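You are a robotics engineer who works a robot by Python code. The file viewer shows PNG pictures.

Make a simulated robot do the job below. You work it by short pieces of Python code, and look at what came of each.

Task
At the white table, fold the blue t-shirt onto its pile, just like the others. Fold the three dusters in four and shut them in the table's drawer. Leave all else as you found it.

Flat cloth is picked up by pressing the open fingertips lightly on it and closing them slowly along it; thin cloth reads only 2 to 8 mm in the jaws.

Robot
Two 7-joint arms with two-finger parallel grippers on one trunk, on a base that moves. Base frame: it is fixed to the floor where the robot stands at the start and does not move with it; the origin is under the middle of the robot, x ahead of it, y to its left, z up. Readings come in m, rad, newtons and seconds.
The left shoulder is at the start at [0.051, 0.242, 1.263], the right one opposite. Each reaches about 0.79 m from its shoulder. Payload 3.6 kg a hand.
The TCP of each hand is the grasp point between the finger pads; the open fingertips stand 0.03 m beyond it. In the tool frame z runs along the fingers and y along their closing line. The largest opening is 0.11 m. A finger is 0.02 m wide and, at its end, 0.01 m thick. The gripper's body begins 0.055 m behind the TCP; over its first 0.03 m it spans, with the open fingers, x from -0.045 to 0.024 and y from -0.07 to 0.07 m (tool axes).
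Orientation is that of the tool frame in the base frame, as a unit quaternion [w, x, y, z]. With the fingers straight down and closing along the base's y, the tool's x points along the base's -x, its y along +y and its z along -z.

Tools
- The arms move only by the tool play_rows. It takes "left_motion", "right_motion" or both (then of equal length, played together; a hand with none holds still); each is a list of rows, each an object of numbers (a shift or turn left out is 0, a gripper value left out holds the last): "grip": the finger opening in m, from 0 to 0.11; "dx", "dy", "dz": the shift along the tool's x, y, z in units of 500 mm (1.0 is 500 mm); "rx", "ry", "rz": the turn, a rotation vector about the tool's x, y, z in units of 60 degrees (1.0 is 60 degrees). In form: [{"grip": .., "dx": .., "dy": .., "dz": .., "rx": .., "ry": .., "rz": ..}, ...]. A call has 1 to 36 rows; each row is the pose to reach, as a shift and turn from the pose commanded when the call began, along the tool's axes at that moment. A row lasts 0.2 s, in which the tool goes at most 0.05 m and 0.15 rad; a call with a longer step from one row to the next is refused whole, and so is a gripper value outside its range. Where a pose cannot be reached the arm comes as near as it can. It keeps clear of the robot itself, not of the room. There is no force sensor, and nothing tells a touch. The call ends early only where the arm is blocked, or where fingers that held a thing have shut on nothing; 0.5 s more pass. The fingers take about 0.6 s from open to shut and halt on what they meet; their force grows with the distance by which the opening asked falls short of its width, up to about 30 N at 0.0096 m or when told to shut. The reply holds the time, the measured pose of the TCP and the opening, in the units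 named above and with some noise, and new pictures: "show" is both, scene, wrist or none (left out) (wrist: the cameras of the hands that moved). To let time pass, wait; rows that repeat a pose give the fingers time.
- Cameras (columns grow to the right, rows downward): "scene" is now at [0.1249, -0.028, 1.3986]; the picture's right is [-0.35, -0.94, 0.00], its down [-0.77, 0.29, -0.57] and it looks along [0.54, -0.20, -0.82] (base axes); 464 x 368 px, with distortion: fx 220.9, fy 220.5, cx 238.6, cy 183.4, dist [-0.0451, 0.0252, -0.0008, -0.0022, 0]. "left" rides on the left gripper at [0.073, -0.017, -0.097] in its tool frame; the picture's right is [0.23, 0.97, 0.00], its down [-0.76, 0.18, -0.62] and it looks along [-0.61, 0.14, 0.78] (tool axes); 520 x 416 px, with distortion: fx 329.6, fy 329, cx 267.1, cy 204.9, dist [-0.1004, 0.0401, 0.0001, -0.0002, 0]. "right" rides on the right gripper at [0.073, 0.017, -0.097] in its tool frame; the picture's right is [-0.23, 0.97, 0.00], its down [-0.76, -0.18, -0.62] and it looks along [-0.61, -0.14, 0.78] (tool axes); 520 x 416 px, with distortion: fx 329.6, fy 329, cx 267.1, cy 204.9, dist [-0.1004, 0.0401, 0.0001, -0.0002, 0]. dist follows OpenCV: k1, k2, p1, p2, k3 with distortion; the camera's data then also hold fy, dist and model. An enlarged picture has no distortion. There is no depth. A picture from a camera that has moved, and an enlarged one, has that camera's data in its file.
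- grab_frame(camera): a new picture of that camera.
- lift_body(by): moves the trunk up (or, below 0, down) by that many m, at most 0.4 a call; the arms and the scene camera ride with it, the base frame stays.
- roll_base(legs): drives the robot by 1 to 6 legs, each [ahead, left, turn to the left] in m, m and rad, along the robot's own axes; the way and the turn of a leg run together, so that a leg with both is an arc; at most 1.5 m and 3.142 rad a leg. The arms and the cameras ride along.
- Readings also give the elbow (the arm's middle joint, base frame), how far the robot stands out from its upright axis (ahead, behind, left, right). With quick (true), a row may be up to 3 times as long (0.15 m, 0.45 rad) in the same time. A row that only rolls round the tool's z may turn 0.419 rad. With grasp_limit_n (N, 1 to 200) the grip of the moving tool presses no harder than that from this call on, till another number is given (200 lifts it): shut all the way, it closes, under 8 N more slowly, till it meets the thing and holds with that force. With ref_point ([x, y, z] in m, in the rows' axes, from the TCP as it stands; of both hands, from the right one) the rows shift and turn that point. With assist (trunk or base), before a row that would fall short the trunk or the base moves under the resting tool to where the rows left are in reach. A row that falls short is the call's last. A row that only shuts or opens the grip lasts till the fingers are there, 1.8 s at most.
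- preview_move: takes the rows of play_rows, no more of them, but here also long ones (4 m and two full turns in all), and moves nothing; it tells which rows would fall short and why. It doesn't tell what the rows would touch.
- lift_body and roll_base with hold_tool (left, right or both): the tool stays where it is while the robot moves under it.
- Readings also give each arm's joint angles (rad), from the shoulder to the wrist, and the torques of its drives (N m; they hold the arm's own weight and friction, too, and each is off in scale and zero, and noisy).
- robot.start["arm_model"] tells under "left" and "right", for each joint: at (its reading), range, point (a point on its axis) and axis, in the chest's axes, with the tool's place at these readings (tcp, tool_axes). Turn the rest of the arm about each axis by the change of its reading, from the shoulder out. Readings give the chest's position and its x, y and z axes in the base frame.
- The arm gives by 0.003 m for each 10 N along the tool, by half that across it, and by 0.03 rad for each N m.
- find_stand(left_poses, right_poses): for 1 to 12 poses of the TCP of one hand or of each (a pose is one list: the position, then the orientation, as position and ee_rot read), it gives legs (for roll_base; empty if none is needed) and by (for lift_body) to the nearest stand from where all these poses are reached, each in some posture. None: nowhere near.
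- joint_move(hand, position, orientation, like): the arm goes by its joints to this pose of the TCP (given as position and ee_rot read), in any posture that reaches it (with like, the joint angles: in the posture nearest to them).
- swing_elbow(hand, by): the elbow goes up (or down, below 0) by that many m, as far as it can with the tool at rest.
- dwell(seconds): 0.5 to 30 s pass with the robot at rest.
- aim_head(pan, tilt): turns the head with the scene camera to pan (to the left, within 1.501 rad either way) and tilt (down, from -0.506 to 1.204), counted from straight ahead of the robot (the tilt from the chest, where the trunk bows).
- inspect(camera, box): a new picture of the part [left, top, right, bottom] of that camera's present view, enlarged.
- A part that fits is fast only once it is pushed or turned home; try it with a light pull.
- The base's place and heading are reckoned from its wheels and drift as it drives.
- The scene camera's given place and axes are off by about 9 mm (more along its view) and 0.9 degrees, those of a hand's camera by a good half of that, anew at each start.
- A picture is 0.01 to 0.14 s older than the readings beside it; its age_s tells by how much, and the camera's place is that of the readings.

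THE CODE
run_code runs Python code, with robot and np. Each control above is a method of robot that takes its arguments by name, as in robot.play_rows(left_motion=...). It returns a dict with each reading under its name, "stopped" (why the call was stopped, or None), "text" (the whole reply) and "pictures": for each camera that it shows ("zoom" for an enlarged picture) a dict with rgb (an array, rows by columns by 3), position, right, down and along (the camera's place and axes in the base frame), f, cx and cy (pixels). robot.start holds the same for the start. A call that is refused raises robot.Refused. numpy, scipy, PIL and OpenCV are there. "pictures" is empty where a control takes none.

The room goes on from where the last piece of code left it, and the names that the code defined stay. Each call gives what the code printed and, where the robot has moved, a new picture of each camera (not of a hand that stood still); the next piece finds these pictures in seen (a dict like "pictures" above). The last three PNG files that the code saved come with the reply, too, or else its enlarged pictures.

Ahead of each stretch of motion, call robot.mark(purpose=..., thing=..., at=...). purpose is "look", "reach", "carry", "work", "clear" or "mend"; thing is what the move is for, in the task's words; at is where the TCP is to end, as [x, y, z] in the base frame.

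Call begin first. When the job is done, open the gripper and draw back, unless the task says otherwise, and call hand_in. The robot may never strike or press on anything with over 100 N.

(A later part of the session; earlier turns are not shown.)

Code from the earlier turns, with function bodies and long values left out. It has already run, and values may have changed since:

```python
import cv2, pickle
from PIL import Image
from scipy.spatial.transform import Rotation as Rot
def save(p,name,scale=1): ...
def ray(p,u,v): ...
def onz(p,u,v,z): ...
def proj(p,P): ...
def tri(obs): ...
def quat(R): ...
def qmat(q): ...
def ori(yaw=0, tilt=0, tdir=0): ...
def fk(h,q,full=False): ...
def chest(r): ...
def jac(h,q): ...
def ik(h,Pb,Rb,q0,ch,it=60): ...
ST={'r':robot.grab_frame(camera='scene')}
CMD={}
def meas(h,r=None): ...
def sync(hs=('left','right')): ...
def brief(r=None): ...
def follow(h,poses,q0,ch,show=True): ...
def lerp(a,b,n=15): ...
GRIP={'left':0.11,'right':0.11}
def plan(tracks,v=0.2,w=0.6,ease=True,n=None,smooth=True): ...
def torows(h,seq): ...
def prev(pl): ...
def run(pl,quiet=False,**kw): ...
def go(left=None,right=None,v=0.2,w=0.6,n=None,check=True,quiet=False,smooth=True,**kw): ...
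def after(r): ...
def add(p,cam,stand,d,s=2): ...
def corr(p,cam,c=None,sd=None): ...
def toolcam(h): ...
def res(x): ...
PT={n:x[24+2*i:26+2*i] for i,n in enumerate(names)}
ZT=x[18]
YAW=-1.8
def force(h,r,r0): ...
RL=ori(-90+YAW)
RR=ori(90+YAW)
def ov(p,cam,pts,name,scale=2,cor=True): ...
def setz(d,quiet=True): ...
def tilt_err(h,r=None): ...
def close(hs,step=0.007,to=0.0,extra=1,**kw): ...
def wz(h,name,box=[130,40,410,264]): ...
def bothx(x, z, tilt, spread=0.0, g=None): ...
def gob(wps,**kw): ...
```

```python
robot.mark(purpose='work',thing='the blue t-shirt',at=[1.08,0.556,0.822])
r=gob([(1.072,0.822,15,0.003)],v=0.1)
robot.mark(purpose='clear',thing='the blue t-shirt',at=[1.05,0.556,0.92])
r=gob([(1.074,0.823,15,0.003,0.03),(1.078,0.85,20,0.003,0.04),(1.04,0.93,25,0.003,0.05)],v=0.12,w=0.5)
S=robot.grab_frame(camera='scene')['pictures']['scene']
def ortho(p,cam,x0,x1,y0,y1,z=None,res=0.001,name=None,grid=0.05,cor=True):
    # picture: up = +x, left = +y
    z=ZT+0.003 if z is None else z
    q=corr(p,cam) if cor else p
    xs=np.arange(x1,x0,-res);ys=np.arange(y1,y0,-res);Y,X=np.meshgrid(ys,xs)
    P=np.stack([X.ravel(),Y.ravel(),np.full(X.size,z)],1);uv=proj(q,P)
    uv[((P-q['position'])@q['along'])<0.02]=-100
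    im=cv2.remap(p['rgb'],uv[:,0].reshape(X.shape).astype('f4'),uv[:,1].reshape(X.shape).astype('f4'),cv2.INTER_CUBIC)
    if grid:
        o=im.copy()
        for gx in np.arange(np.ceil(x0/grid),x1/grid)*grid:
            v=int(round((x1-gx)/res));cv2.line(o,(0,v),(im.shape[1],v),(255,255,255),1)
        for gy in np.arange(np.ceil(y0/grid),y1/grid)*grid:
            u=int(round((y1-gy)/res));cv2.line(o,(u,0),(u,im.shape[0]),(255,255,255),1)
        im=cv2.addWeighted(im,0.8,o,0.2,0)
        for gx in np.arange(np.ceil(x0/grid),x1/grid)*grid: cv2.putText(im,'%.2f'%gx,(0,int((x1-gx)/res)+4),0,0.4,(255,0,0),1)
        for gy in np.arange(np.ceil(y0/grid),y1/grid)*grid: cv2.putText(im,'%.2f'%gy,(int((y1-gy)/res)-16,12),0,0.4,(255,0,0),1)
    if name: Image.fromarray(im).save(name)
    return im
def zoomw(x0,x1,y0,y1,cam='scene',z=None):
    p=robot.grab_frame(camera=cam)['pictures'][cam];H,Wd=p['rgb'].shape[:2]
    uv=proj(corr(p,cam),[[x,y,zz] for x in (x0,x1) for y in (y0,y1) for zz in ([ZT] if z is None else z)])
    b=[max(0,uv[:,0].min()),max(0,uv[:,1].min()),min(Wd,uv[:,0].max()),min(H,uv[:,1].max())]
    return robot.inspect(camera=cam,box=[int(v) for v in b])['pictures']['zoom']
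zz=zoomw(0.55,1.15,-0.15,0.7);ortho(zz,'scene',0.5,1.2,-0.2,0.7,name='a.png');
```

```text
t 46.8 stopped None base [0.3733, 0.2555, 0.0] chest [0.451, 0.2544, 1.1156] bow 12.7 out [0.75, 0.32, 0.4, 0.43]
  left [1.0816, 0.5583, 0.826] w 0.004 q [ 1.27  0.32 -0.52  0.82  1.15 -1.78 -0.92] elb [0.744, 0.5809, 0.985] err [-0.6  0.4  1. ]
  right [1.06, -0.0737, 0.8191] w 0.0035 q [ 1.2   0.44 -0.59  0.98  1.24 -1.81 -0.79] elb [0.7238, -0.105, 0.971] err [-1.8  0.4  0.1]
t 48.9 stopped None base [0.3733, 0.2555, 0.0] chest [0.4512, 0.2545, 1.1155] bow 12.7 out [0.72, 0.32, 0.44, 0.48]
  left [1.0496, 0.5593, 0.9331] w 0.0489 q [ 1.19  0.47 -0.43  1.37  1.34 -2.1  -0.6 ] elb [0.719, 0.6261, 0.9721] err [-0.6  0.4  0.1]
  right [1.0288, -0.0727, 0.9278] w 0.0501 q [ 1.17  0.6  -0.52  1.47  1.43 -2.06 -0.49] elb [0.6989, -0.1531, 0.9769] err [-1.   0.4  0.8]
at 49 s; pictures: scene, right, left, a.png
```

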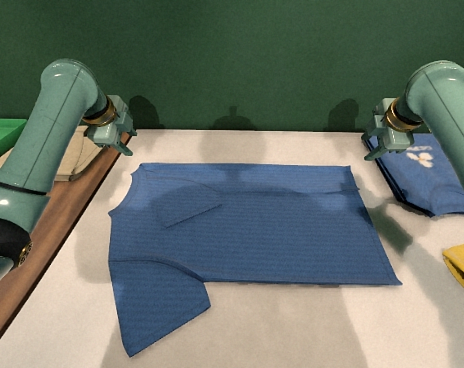

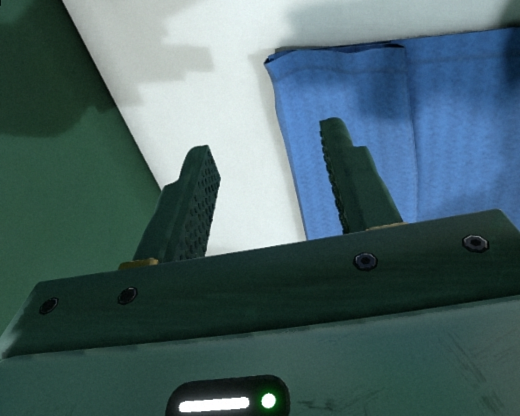

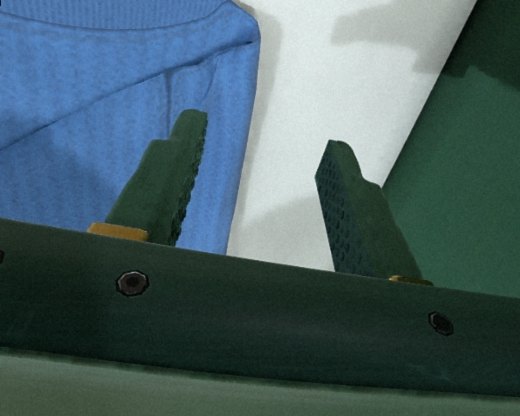

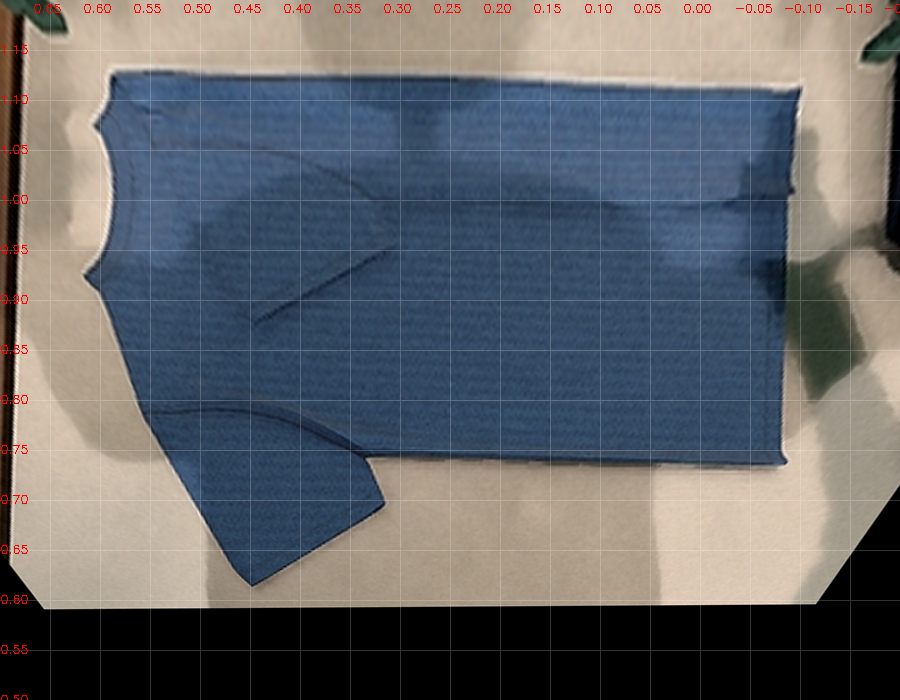

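```python
gL=np.array([0.643,0.443]);gR=np.array([0.764,-0.067])
Lw=[([0.75,0.46,0.90],ori(-90+YAW,5),0.042),([*gL,0.85],RL,0.04),([*gL,0.822],)]
Rw=[([0.84,-0.068,0.89],ori(90+YAW,5),0.042),([*gR,0.845],RR,0.04),([*gR,0.817],)]
robot.mark(purpose='reach',thing='the blue t-shirt',at=[*gL,0.81])
r=go(left=Lw,right=Rw,v=0.2,show='both')
def tips(h,z=None):
    P,R=meas(h);w=GRIP[h];out=[]
    for sy in (-1,1):
        for sx in (-1,1):
            p=P+R@np.array([sx*.01,sy*w/2,0.03]);p[2]=ZT+.003 if z is None else z;out.append(p)
    return out
ov(r['pictures']['left'],'left',tips('left'),'a.png',1.5);ov(r['pictures']['right'],'right',tips('right'),'b.png',1.5);
```

```text
PREVIEW: left hand would fall short: row 11, 12, 13, 14 (row 11: joint 4 at its end (1 is at the shoulder); short by 0.049 m and 0.017 rad; the last pose is in reach with the trunk moved by 0.05 m; with assist the robot looks for a place from which the rows are in reach)
Traceback (most recent call last):
  File "code23", line 6, in <module>
    r=go(left=Lw,right=Rw,v=0.2,show='both')
  File "code9", line 53, in go
    if 'short' in t and 'would fall short' in t: print('PREVIEW:',t);raise RuntimeError('would fall short')
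                                                                     ^^^^^^^^^^^^^^^^^^^^^^^^^^^^^^^^^^^^^^
RuntimeError: would fall short
at 49 s; pictures: scene
```

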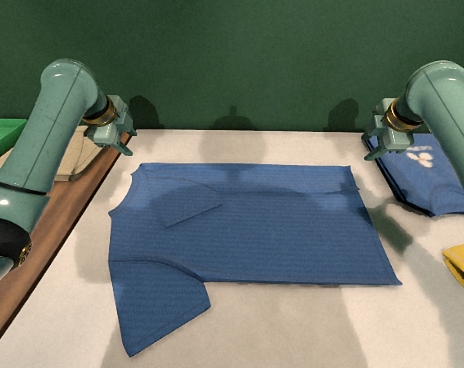

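```python
robot.mark(purpose='reach',thing='the blue t-shirt',at=[*gL,0.81])
r=after(robot.roll_base(legs=[[-0.055,0,0]]))
r=go(left=Lw,right=Rw,v=0.2,show='both')
def tips(h,z=None):
    P,R=meas(h);w=GRIP[h];out=[]
    for sy in (-1,1):
        for sx in (-1,1):
            p=P+R@np.array([sx*.01,sy*w/2,0.03]);p[2]=ZT+.003 if z is None else z;out.append(p)
    return out
ov(r['pictures']['left'],'left',tips('left'),'a.png',1.5);ov(r['pictures']['right'],'right',tips('right'),'b.png',1.5);
```

```text
t 50.4 stopped None base [0.3171, 0.2541, 0.0] chest [0.397, 0.2543, 1.1154] bow 12.7 out [0.72, 0.3, 0.44, 0.48]
  left [0.9953, 0.5585, 0.9329] w 0.0489 q [ 1.19  0.47 -0.43  1.37  1.34 -2.1  -0.6 ] elb [0.6649, 0.6249, 0.972] err [0. 0. 0.]
  right [0.9741, -0.0738, 0.927] w 0.0501 q [ 1.17  0.6  -0.52  1.46  1.43 -2.06 -0.49] elb [0.6449, -0.153, 0.9771] err [0. 0. 0.]
t 53.4 stopped None base [0.317, 0.2541, 0.0] chest [0.3961, 0.2545, 1.116] bow 12.6 out [0.51, 0.3, 0.53, 0.57]
  left [0.6422, 0.4427, 0.8227] w 0.0399 q [ 0.91  0.86 -1.07  2.47  1.93 -2.33  0.67] elb [0.5691, 0.7161, 0.949] err [-0.8 -0.3  0.7]
  right [0.7637, -0.0667, 0.8174] w 0.0412 q [ 0.78  0.98 -0.66  2.01  1.89 -2.2  -0.03] elb [0.534, -0.2379, 0.966] err [-0.3  0.3  0.4]
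at 53 s; pictures: scene, right, left, a.png, b.png
```

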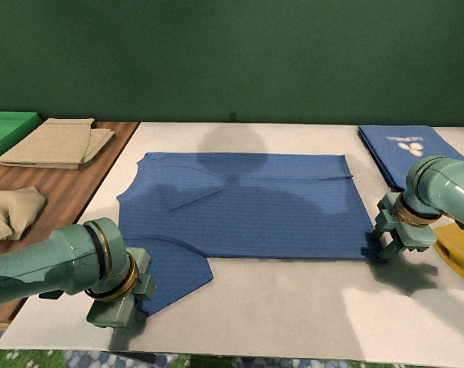

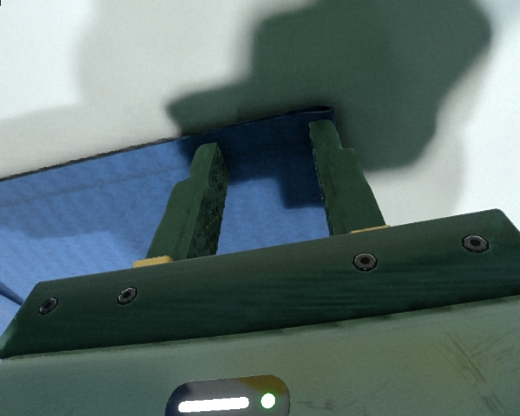

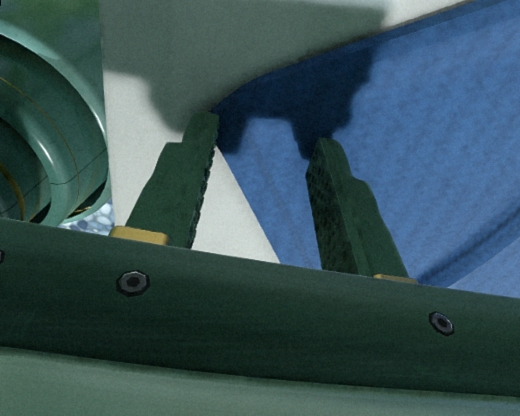

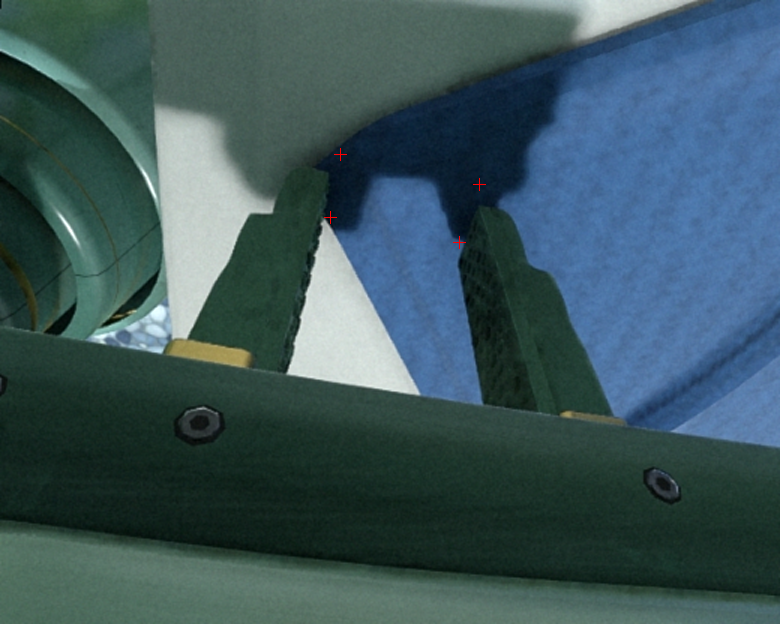

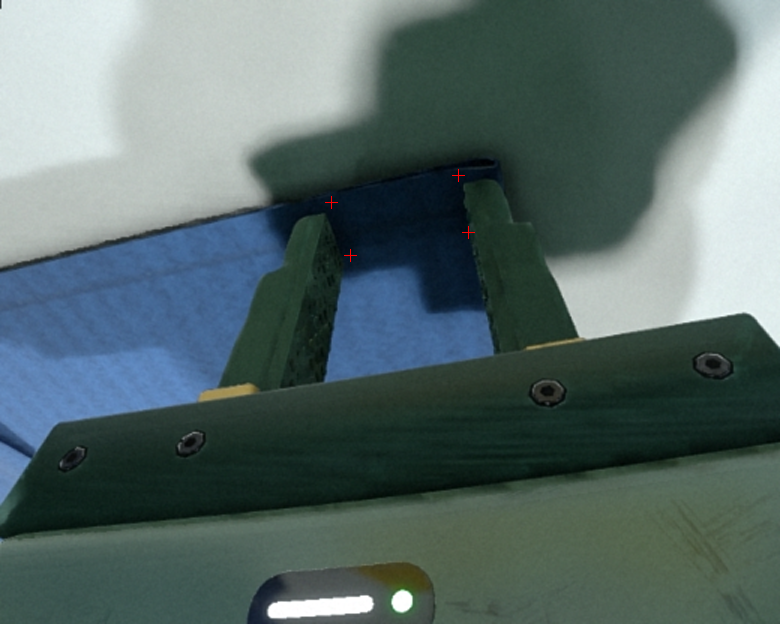

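```python
ZC={'left':0.8135,'right':0.808}
def touch(d,press=0.0035,maxit=5,zc=None):
    # d: hand -> xy (or None)
    tg={h:np.r_[CMD[h][0][:2] if xy is None else xy,(zc or ZC)[h]-press] for h,xy in d.items()}
    r=run(plan({h:[(tg[h],)] for h in d},v=0.05),quiet=True)
    for it in range(maxit):
        er={h:r[h+'_position'][2]-CMD[h][0][2] for h in d}
        print('touch',{h:(r[h+'_position'][2],round(er[h],4)) for h in d})
        more={h:CMD[h][0][2]-(0.004 if er[h]<0.001 else press-er[h]+0.0005) for h in d if er[h]<press-0.0014}
        if not more or r['stopped']: break
        r=setz(more)
    return r
def close(hs,step=0.007,to=0.0,extra=1,**kw):
    n=int(np.ceil(max(GRIP[h]-to for h in hs)/step))
    r=run({h:[(CMD[h][0],CMD[h][1],g) for g in list(np.linspace(GRIP[h],to,n+1)[1:])+[to]*extra] for h in hs},**kw)
    for h in hs: GRIP[h]=to
    return r
gL=np.array([0.649,0.443]);gR=np.array([0.765,-0.065])
robot.mark(purpose='reach',thing='the blue t-shirt',at=[*gL,0.81])
touch({'left':gL,'right':gR})
robot.mark(purpose='work',thing='the blue t-shirt',at=[*gL,0.81])
r=close(['left','right'])
wz('left','a.png');wz('right','b.png');
```

```text
touch {'left': (0.8126, np.float64(0.0026)), 'right': (0.8084, np.float64(0.0039))}
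t 61.7 stopped None base [0.317, 0.2541, 0.0] chest [0.3955, 0.2545, 1.1155] bow 12.6 out [0.51, 0.3, 0.53, 0.57]
  left [0.6483, 0.4425, 0.8126] w 0.0024 q [ 0.88  0.85 -1.05  2.44  1.87 -2.32  0.61] elb [0.5649, 0.7141, 0.9419] err [-0.7 -0.5  2.6]
  right [0.7647, -0.0654, 0.8084] w 0.0081 q [ 0.75  0.96 -0.63  2.    1.86 -2.2  -0.04] elb [0.532, -0.233, 0.9561] err [-0.3 -0.4  3.9]
at 62 s; pictures: scene, right, left, a.png, b.png
```

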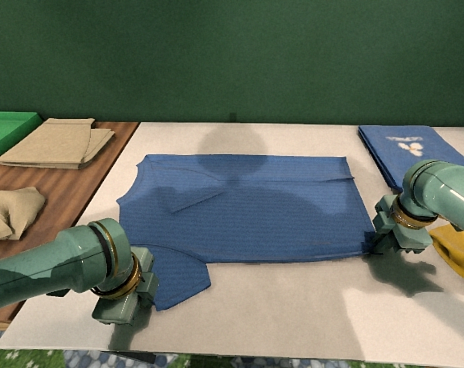

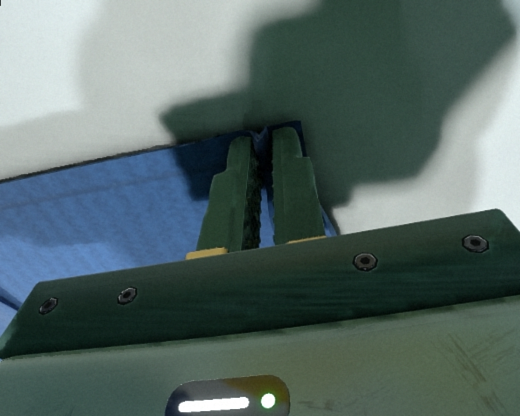

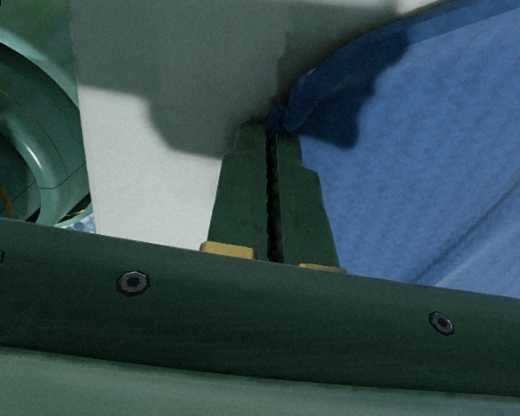

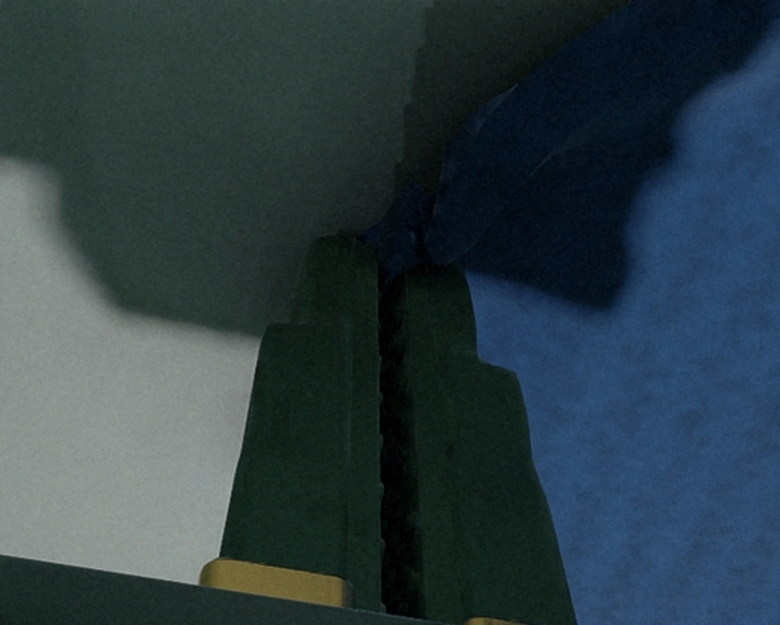

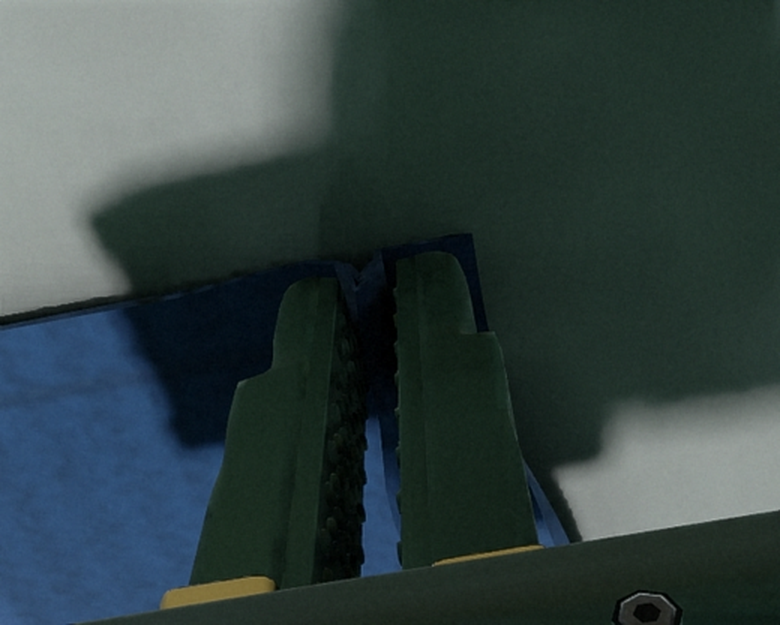

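```python
zz=zoomw(0.55,1.15,-0.15,0.7);ortho(zz,'scene',0.55,1.2,-0.2,0.7,name='a.png');
```

```text
at 62 s; pictures: a.png
```

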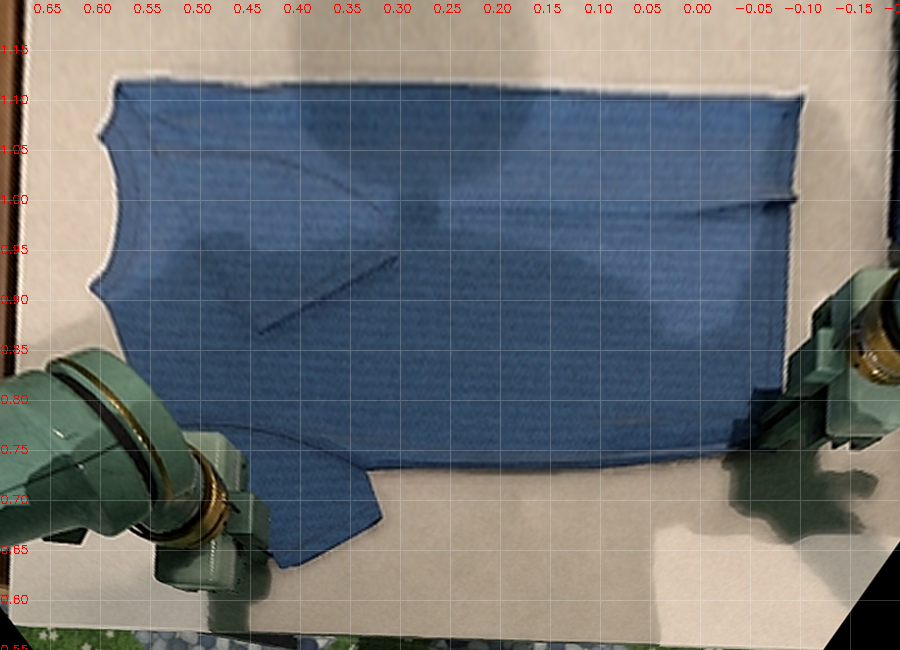

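```python
def tp(h,x,y,hgt,R,g=None):
    # TCP pose for the fingertips' middle at (x,y), hgt above the contact height
    return (np.array([x,y,ZC[h]-0.03+hgt])-R[:,2]*0.03,R,g)
oL=lambda t:ori(-90+YAW,t,YAW);oR=lambda t:ori(90+YAW,t,YAW)
Lw=[tp('left',0.685,0.442,0.07,oL(3)),tp('left',0.845,0.438,0.15,oL(14)),tp('left',0.98,0.434,0.09,oL(26)),tp('left',1.05,0.432,0.021,oL(32))]
Rw=[tp('right',0.778,-0.066,0.03,oR(0)),tp('right',0.832,-0.068,0.062,oR(0)),tp('right',0.878,-0.069,0.044,oR(0)),tp('right',0.905,-0.070,0.016,oR(0))]
robot.mark(purpose='work',thing='the blue t-shirt',at=list(Lw[-1][0]))
r=go(left=Lw,right=Rw,v=0.15)
zz=zoomw(0.7,1.15,-0.15,0.7);ortho(zz,'scene',0.65,1.2,-0.2,0.7,z=ZT+0.008,name='a.png');
```

```text
t 66.0 stopped None base [0.317, 0.2541, 0.0] chest [0.3961, 0.2546, 1.1156] bow 12.7 out [0.74, 0.3, 0.39, 0.48]
  left [1.0338, 0.4327, 0.8308] w 0.0024 q [ 1.18  0.29 -0.78  1.16  0.96 -1.54 -0.6 ] elb [0.677, 0.5649, 0.953] err [-0.3  0.2  0.9]
  right [0.9047, -0.0701, 0.8239] w 0.004 q [ 1.09  0.61 -0.65  1.35  1.75 -2.31 -0.32] elb [0.632, -0.153, 0.958] err [-0.3 -0.1 -0.1]
at 66 s; pictures: scene, right, left, a.png
```

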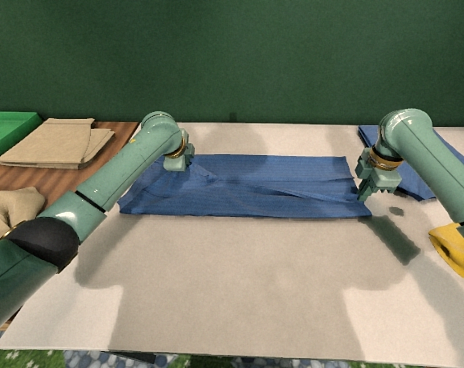

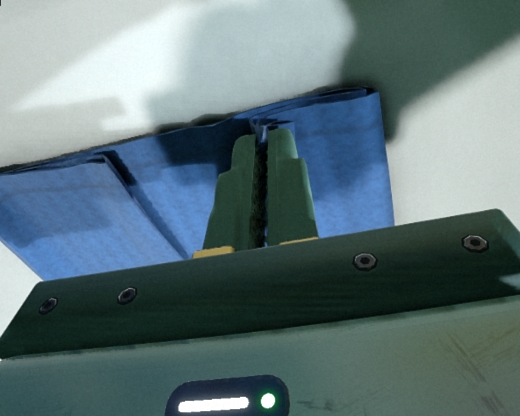

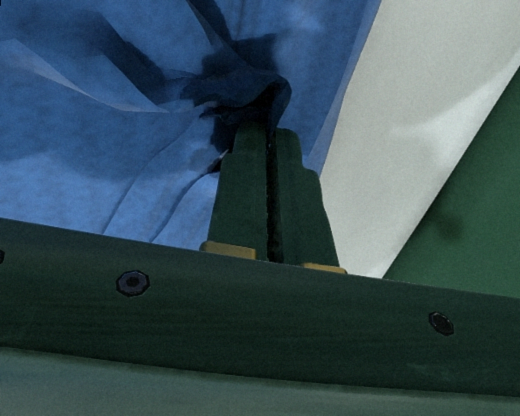

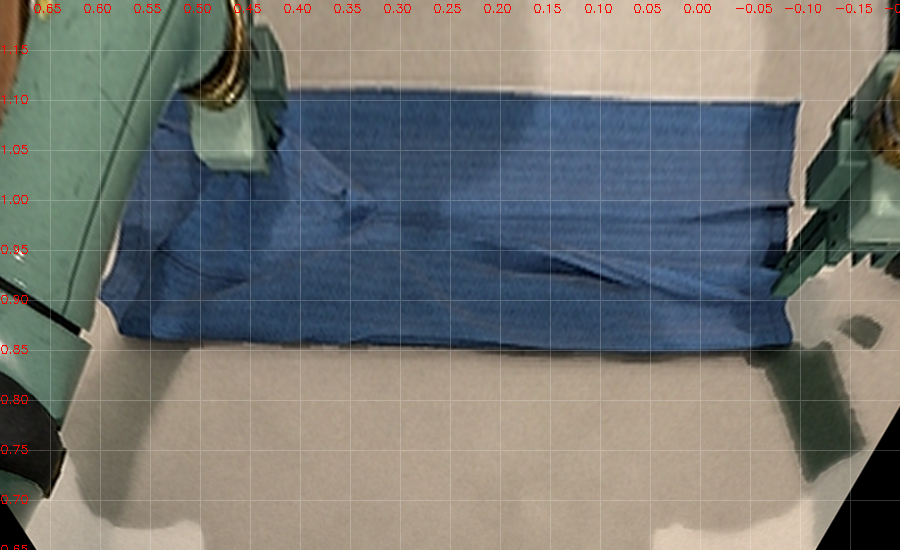

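```python
Lw=[tp('left',1.052,0.432,0.022,oL(30),0.025),tp('left',1.066,0.432,0.04,oL(32),0.035),tp('left',1.04,0.48,0.14,oL(30),0.05),tp('left',0.90,0.66,0.2,oL(20),0.05)]
Rw=[tp('right',0.907,-0.070,0.017,oR(0),0.025),tp('right',0.925,-0.070,0.035,oR(0),0.035),tp('right',0.92,-0.09,0.11,oR(5),0.05),tp('right',0.88,-0.14,0.18,oR(15),0.05)]
robot.mark(purpose='clear',thing='the blue t-shirt',at=list(Lw[-1][0]))
r=go(left=Lw,right=Rw,v=0.18)
zz=zoomw(0.8,1.15,-0.15,0.65);ortho(zz,'scene',0.75,1.2,-0.2,0.7,z=ZT+0.008,name='a.png');save(zz,'b.png',2)
```

```text
t 69.2 stopped None base [0.317, 0.2541, 0.0] chest [0.396, 0.2545, 1.1159] bow 12.6 out [0.61, 0.3, 0.56, 0.56]
  left [0.8893, 0.6604, 1.012] w 0.0496 q [ 1.23  0.94 -0.48  1.66  2.   -2.37 -0.33] elb [0.595, 0.7398, 1.0309] err [-0.4  0.1  0.3]
  right [0.8717, -0.1394, 0.9879] w 0.05 q [ 1.22  0.96 -0.56  1.71  2.07 -2.41 -0.18] elb [0.5891, -0.2349, 1.0288] err [-0.5  0.4  0.9]
at 69 s; pictures: scene, right, left, a.png, b.png
```

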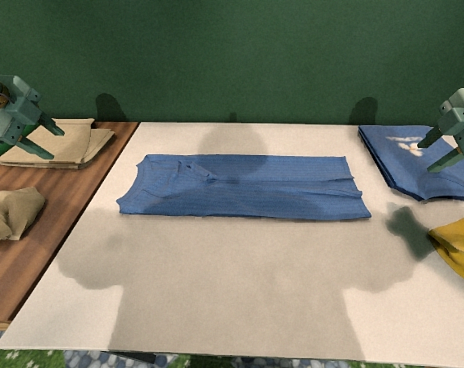

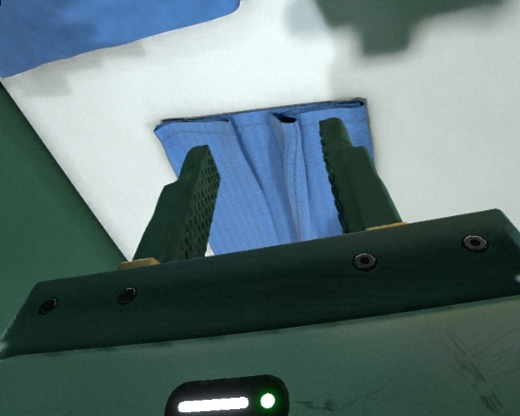

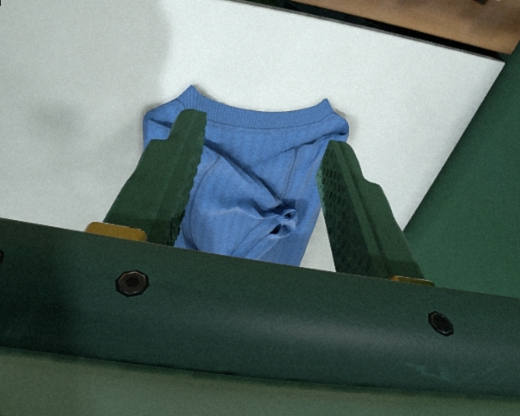

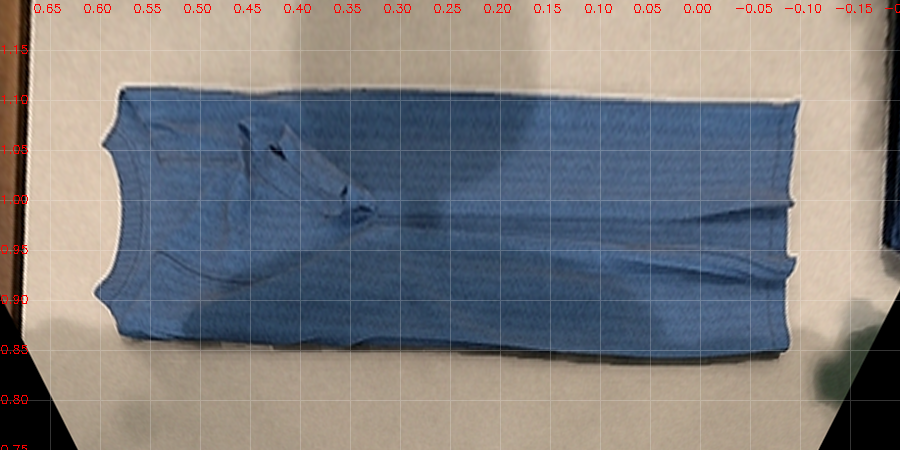

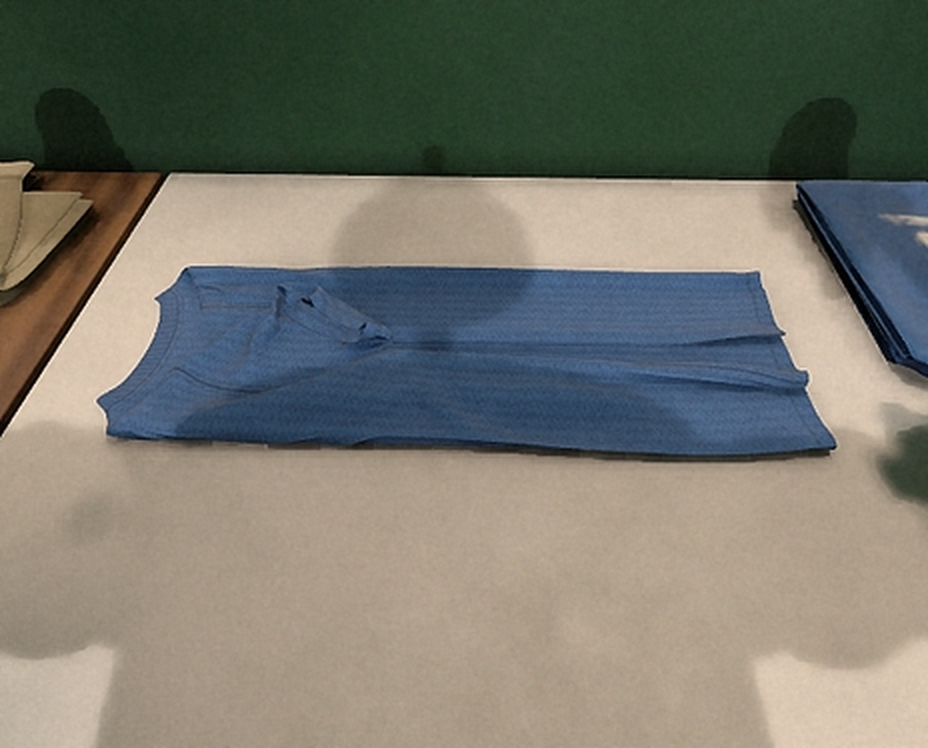

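```python
def chest_at(x,y,th,by=-0.15):
    # model of the trunk: height change by (from the start)
    bow=np.radians(5.0-by*51.0);dx=0.031-by*0.32
    Z=Rot.from_euler('z',th).as_matrix()
    return np.array([x,y,0])+Z@np.array([dx,0,1.265+by]),Z@Rot.from_euler('y',bow).as_matrix()
def wrist(P,R): return np.array(P)-R[:,2]*0.19
def shoulder(h,ch): return ch[0]+ch[1]@np.array([0.0196,0.242 if h=='left' else -0.242,0])
for lean in (15,25,35):
    Ls=tp('left',0.888,0.57,0,ori(YAW,lean,YAW));Rs=tp('right',1.085,0.567,0,ori(180+YAW,lean,YAW))
    print(lean,robot.find_stand(left_poses=[list(Ls[0])+quat(Ls[1])],right_poses=[list(Rs[0])+quat(Rs[1])])['text'].replace('\n',' '))
    for st_ in [(0.37,0.3,30),(0.37,0.35,30),(0.37,0.4,30),(0.37,0.3,40),(0.37,0.35,40),(0.37,0.4,20),(0.37,0.45,20)]:
        c=chest_at(st_[0],st_[1],np.radians(st_[2]))
        print('   ',st_,[round(np.linalg.norm(wrist(*p[:2])-shoulder(h,c)),3) for h,p in (('left',Ls),('right',Rs))])
zl2=robot.inspect(camera='left',box=[130,70,370,262])['pictures']['zoom'];save(zl2,'a.png',1.5)
ortho(zl2,'left',0.8,1.16,0.35,0.65,z=ZT+0.006,res=0.0005,name='b.png')
zr2=robot.inspect(camera='right',box=[140,70,390,262])['pictures']['zoom']
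ortho(zr2,'right',0.8,1.16,-0.15,0.1,z=ZT+0.006,res=0.0005,name='c.png');
```

```text
15 legs: [[0.15, 0.15, 0.0], [0.0, 0.0, 0.524]] by: 0.0
    (0.37, 0.3, 30) [np.float64(0.51), np.float64(0.635)]
    (0.37, 0.35, 30) [np.float64(0.512), np.float64(0.602)]
    (0.37, 0.4, 30) [np.float64(0.518), np.float64(0.572)]
    (0.37, 0.3, 40) [np.float64(0.554), np.float64(0.592)]
    (0.37, 0.35, 40) [np.float64(0.554), np.float64(0.56)]
    (0.37, 0.4, 20) [np.float64(0.474), np.float64(0.616)]
    (0.37, 0.45, 20) [np.float64(0.486), np.float64(0.588)]
25 legs: [[0.15, 0.15, 0.0], [0.0, 0.0, 0.524]] by: 0.0
    (0.37, 0.3, 30) [np.float64(0.479), np.float64(0.613)]
    (0.37, 0.35, 30) [np.float64(0.48), np.float64(0.579)]
    (0.37, 0.4, 30) [np.float64(0.486), np.float64(0.548)]
    (0.37, 0.3, 40) [np.float64(0.522), np.float64(0.57)]
    (0.37, 0.35, 40) [np.float64(0.522), np.float64(0.537)]
    (0.37, 0.4, 20) [np.float64(0.444), np.float64(0.592)]
    (0.37, 0.45, 20) [np.float64(0.456), np.float64(0.562)]
35 legs: [[0.15, 0.15, 0.0], [0.0, 0.0, 0.524]] by: 0.0
    (0.37, 0.3, 30) [np.float64(0.453), np.float64(0.597)]
    (0.37, 0.35, 30) [np.float64(0.454), np.float64(0.562)]
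    (0.37, 0.4, 30) [np.float64(0.46), np.float64(0.529)]
    (0.37, 0.3, 40) [np.float64(0.495), np.float64(0.553)]
    (0.37, 0.35, 40) [np.float64(0.495), np.float64(0.519)]
    (0.37, 0.4, 20) [np.float64(0.419), np.float64(0.572)]
    (0.37, 0.45, 20) [np.float64(0.432), np.float64(0.542)]
at 69 s; pictures: scene, a.png, b.png, c.png
```

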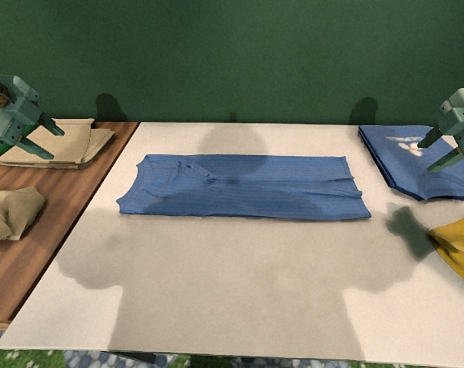

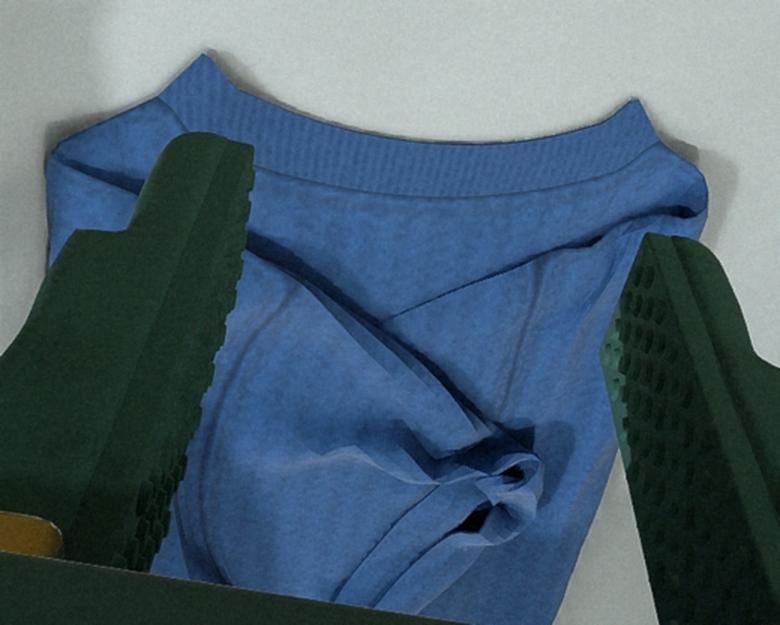

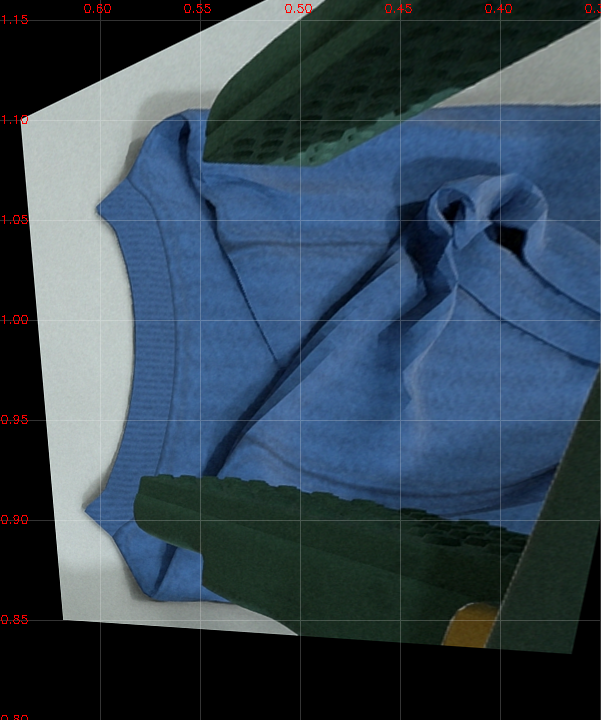

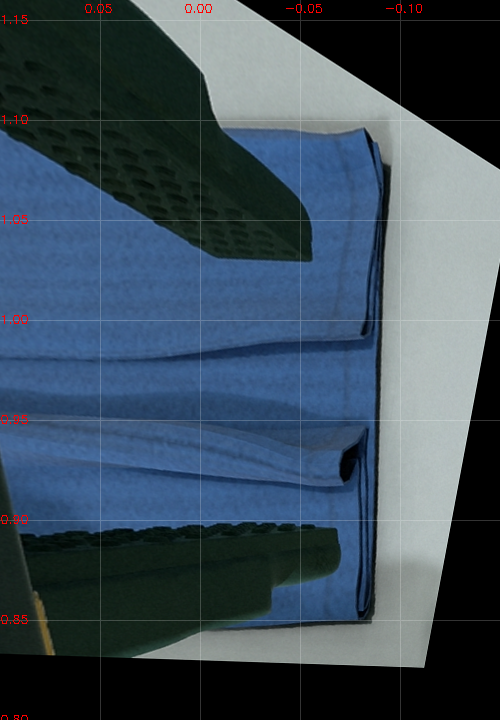

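```python
def leg_to(x,y,th):
    bx,by_,bt=ST['r']['robot x, y, heading'];d=Rot.from_euler('z',-bt).as_matrix()[:2,:2]@np.array([x-bx,y-by_]);t=th-bt
    if abs(t)>1e-3:
        V=np.array([[np.sin(t),-(1-np.cos(t))],[1-np.cos(t),np.sin(t)]])/t;d=np.linalg.solve(V,d)
    return [float(d[0]),float(d[1]),float(t)]
def drive(x,y,deg,**kw): return after(robot.roll_base(legs=[leg_to(x,y,np.radians(deg))],**kw))
robot.mark(purpose='reach',thing='the blue t-shirt',at=[1.08,0.56,0.81])
drive(0.395,0.39,33)
oL=lambda t,yaw=0:ori(YAW+yaw,t,YAW+yaw);oR=lambda t,yaw=0:ori(180+YAW+yaw,t,YAW+yaw)
gL=np.array([0.886,0.566]);gR=np.array([1.083,0.558])
Lw=[tp('left',*gL,0.07,oL(12),0.04),tp('left',*gL,0.025,oL(12),0.04)]
Rw=[tp('right',*gR,0.07,oR(12),0.04),tp('right',*gR,0.028,oR(12),0.04)]
print(prev(plan({'left':Lw,'right':Rw})))
```

```text
t 71.7 stopped None base [0.393, 0.3893, 0.575] chest [0.4636, 0.4343, 1.1161] bow 12.7 out [0.61, 0.27, 0.56, 0.56]
  left [0.6588, 1.0424, 1.0116] w 0.0496 q [ 1.24  0.94 -0.48  1.66  2.   -2.37 -0.33] elb [0.368, 0.9499, 1.0309] err [0. 0. 0.]
  right [1.0766, 0.3604, 0.9874] w 0.05 q [ 1.22  0.96 -0.56  1.71  2.07 -2.41 -0.18] elb [0.89, 0.1269, 1.0289] err [0. 0. 0.]
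every row is in reach
at 72 s; pictures: scene, right, left
```

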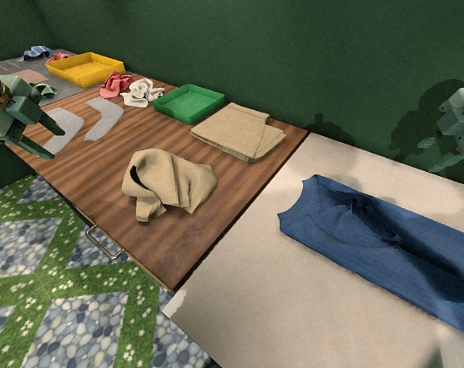

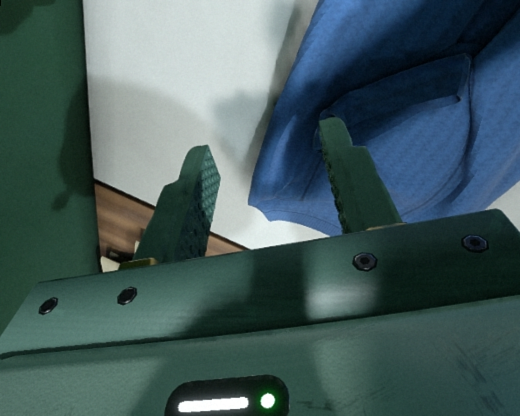

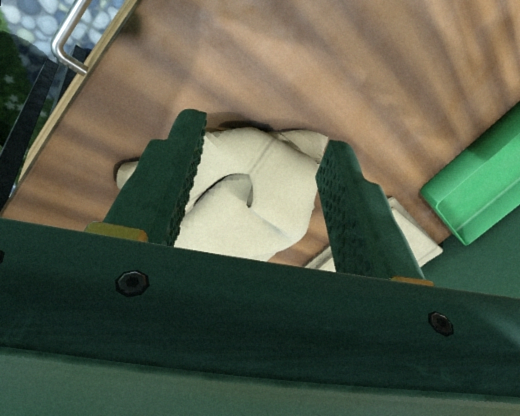

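```python
S=corr(seen['scene'],'scene');print(onz(S,310,132,ZT),PT['tabFL'],onz(S,163,313,ZT),PT['tabNL'])
zz=zoomw(0.8,1.15,0.4,0.65);ortho(zz,'scene',0.8,1.16,0.35,0.65,z=ZT+0.006,res=0.0005,name='c.png')
Lw=[tp('left',0.83,0.70,0.17,ori(-15,15,10),0.04)]+Lw
Rw=[tp('right',1.085,0.50,0.14,ori(165,15,10),0.04)]+Rw
robot.mark(purpose='reach',thing='the blue t-shirt',at=list(Rw[-1][0]))
r=go(left=Lw,right=Rw,v=0.22,show='both')
ov(r['pictures']['left'],'left',tips('left'),'a.png',1.5);ov(r['pictures']['right'],'right',tips('right'),'b.png',1.5);
```

```text
[1.3329 0.6725 0.778 ] [1.3292 0.6764] [0.5767 0.6887 0.778 ] [0.5697 0.6908]
t 75.6 stopped None base [0.393, 0.3893, 0.575] chest [0.4642, 0.4338, 1.1155] bow 12.7 out [0.72, 0.27, 0.3, 0.4]
  left [0.8801, 0.566, 0.8387] w 0.0406 q [ 1.38 -0.09 -1.34  1.35  1.58 -1.91  1.37] elb [0.6201, 0.7531, 0.994] err [ 0.3 -0.2  0.9]
  right [1.0773, 0.5571, 0.835] w 0.041 q [ 1.25  0.32 -0.77  1.12  1.36 -2.12 -1.35] elb [0.8789, 0.3209, 0.972] err [ 0.5 -1.1 -0.3]
at 76 s; pictures: scene, right, left, c.png, a.png, b.png
```

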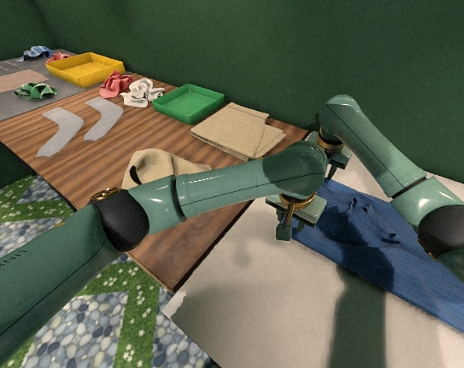

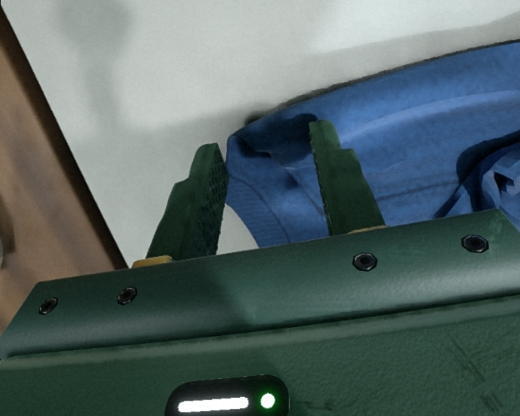

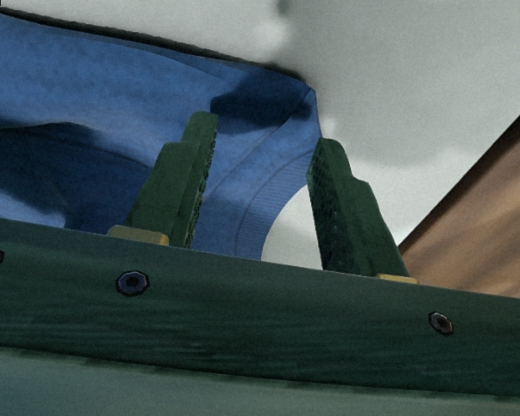

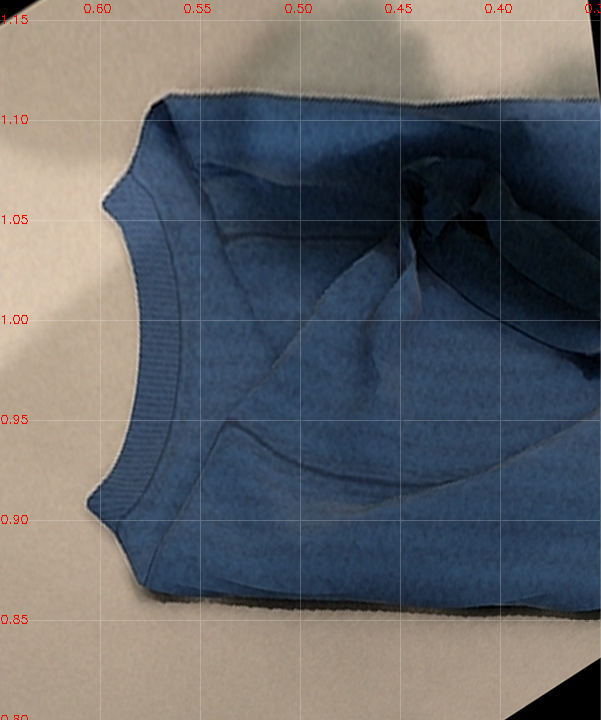

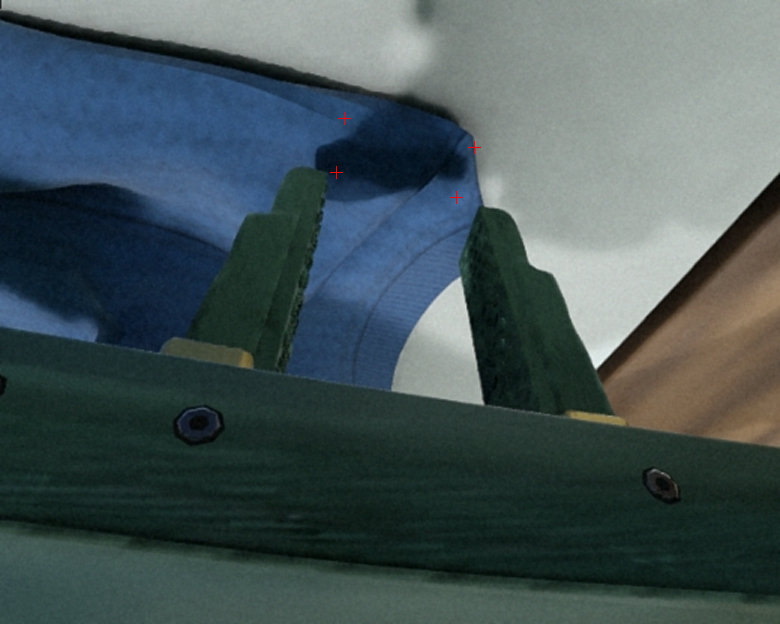

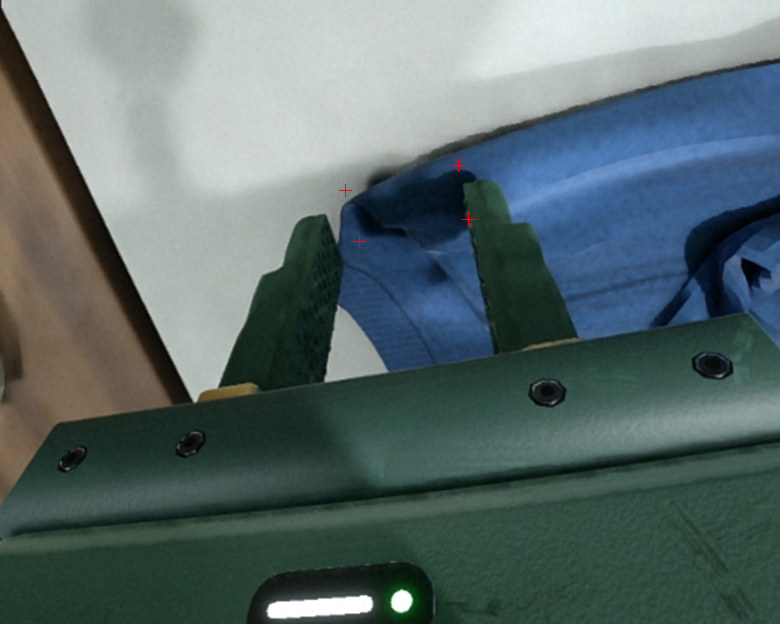

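```python
robot.mark(purpose='reach',thing='the blue t-shirt',at=[1.08,0.558,0.81])
touch({'left':CMD['left'][0][:2]+[0.001,-0.001],'right':CMD['right'][0][:2]+[-0.004,0]},zc={'left':0.8165,'right':0.811})
robot.mark(purpose='work',thing='the blue t-shirt',at=[1.08,0.558,0.81])
r=close(['left','right'])
wz('left','a.png');wz('right','b.png');
```

```text
touch {'left': (0.8162, np.float64(0.0032)), 'right': (0.8101, np.float64(0.0026))}
t 89.4 stopped None base [0.393, 0.3893, 0.575] chest [0.4633, 0.4337, 1.1156] bow 12.7 out [0.71, 0.27, 0.3, 0.4]
  left [0.8805, 0.5641, 0.8165] w 0.0078 q [ 1.34 -0.1  -1.36  1.32  1.51 -1.85  1.32] elb [0.6161, 0.7491, 0.9821] err [-0.3 -1.1  3.5]
  right [1.0728, 0.5572, 0.8101] w 0.0075 q [ 1.21  0.31 -0.78  1.1   1.3  -2.04 -1.39] elb [0.8741, 0.3191, 0.9621] err [ 0.  -1.   2.6]
at 89 s; pictures: scene, right, left, a.png, b.png
```

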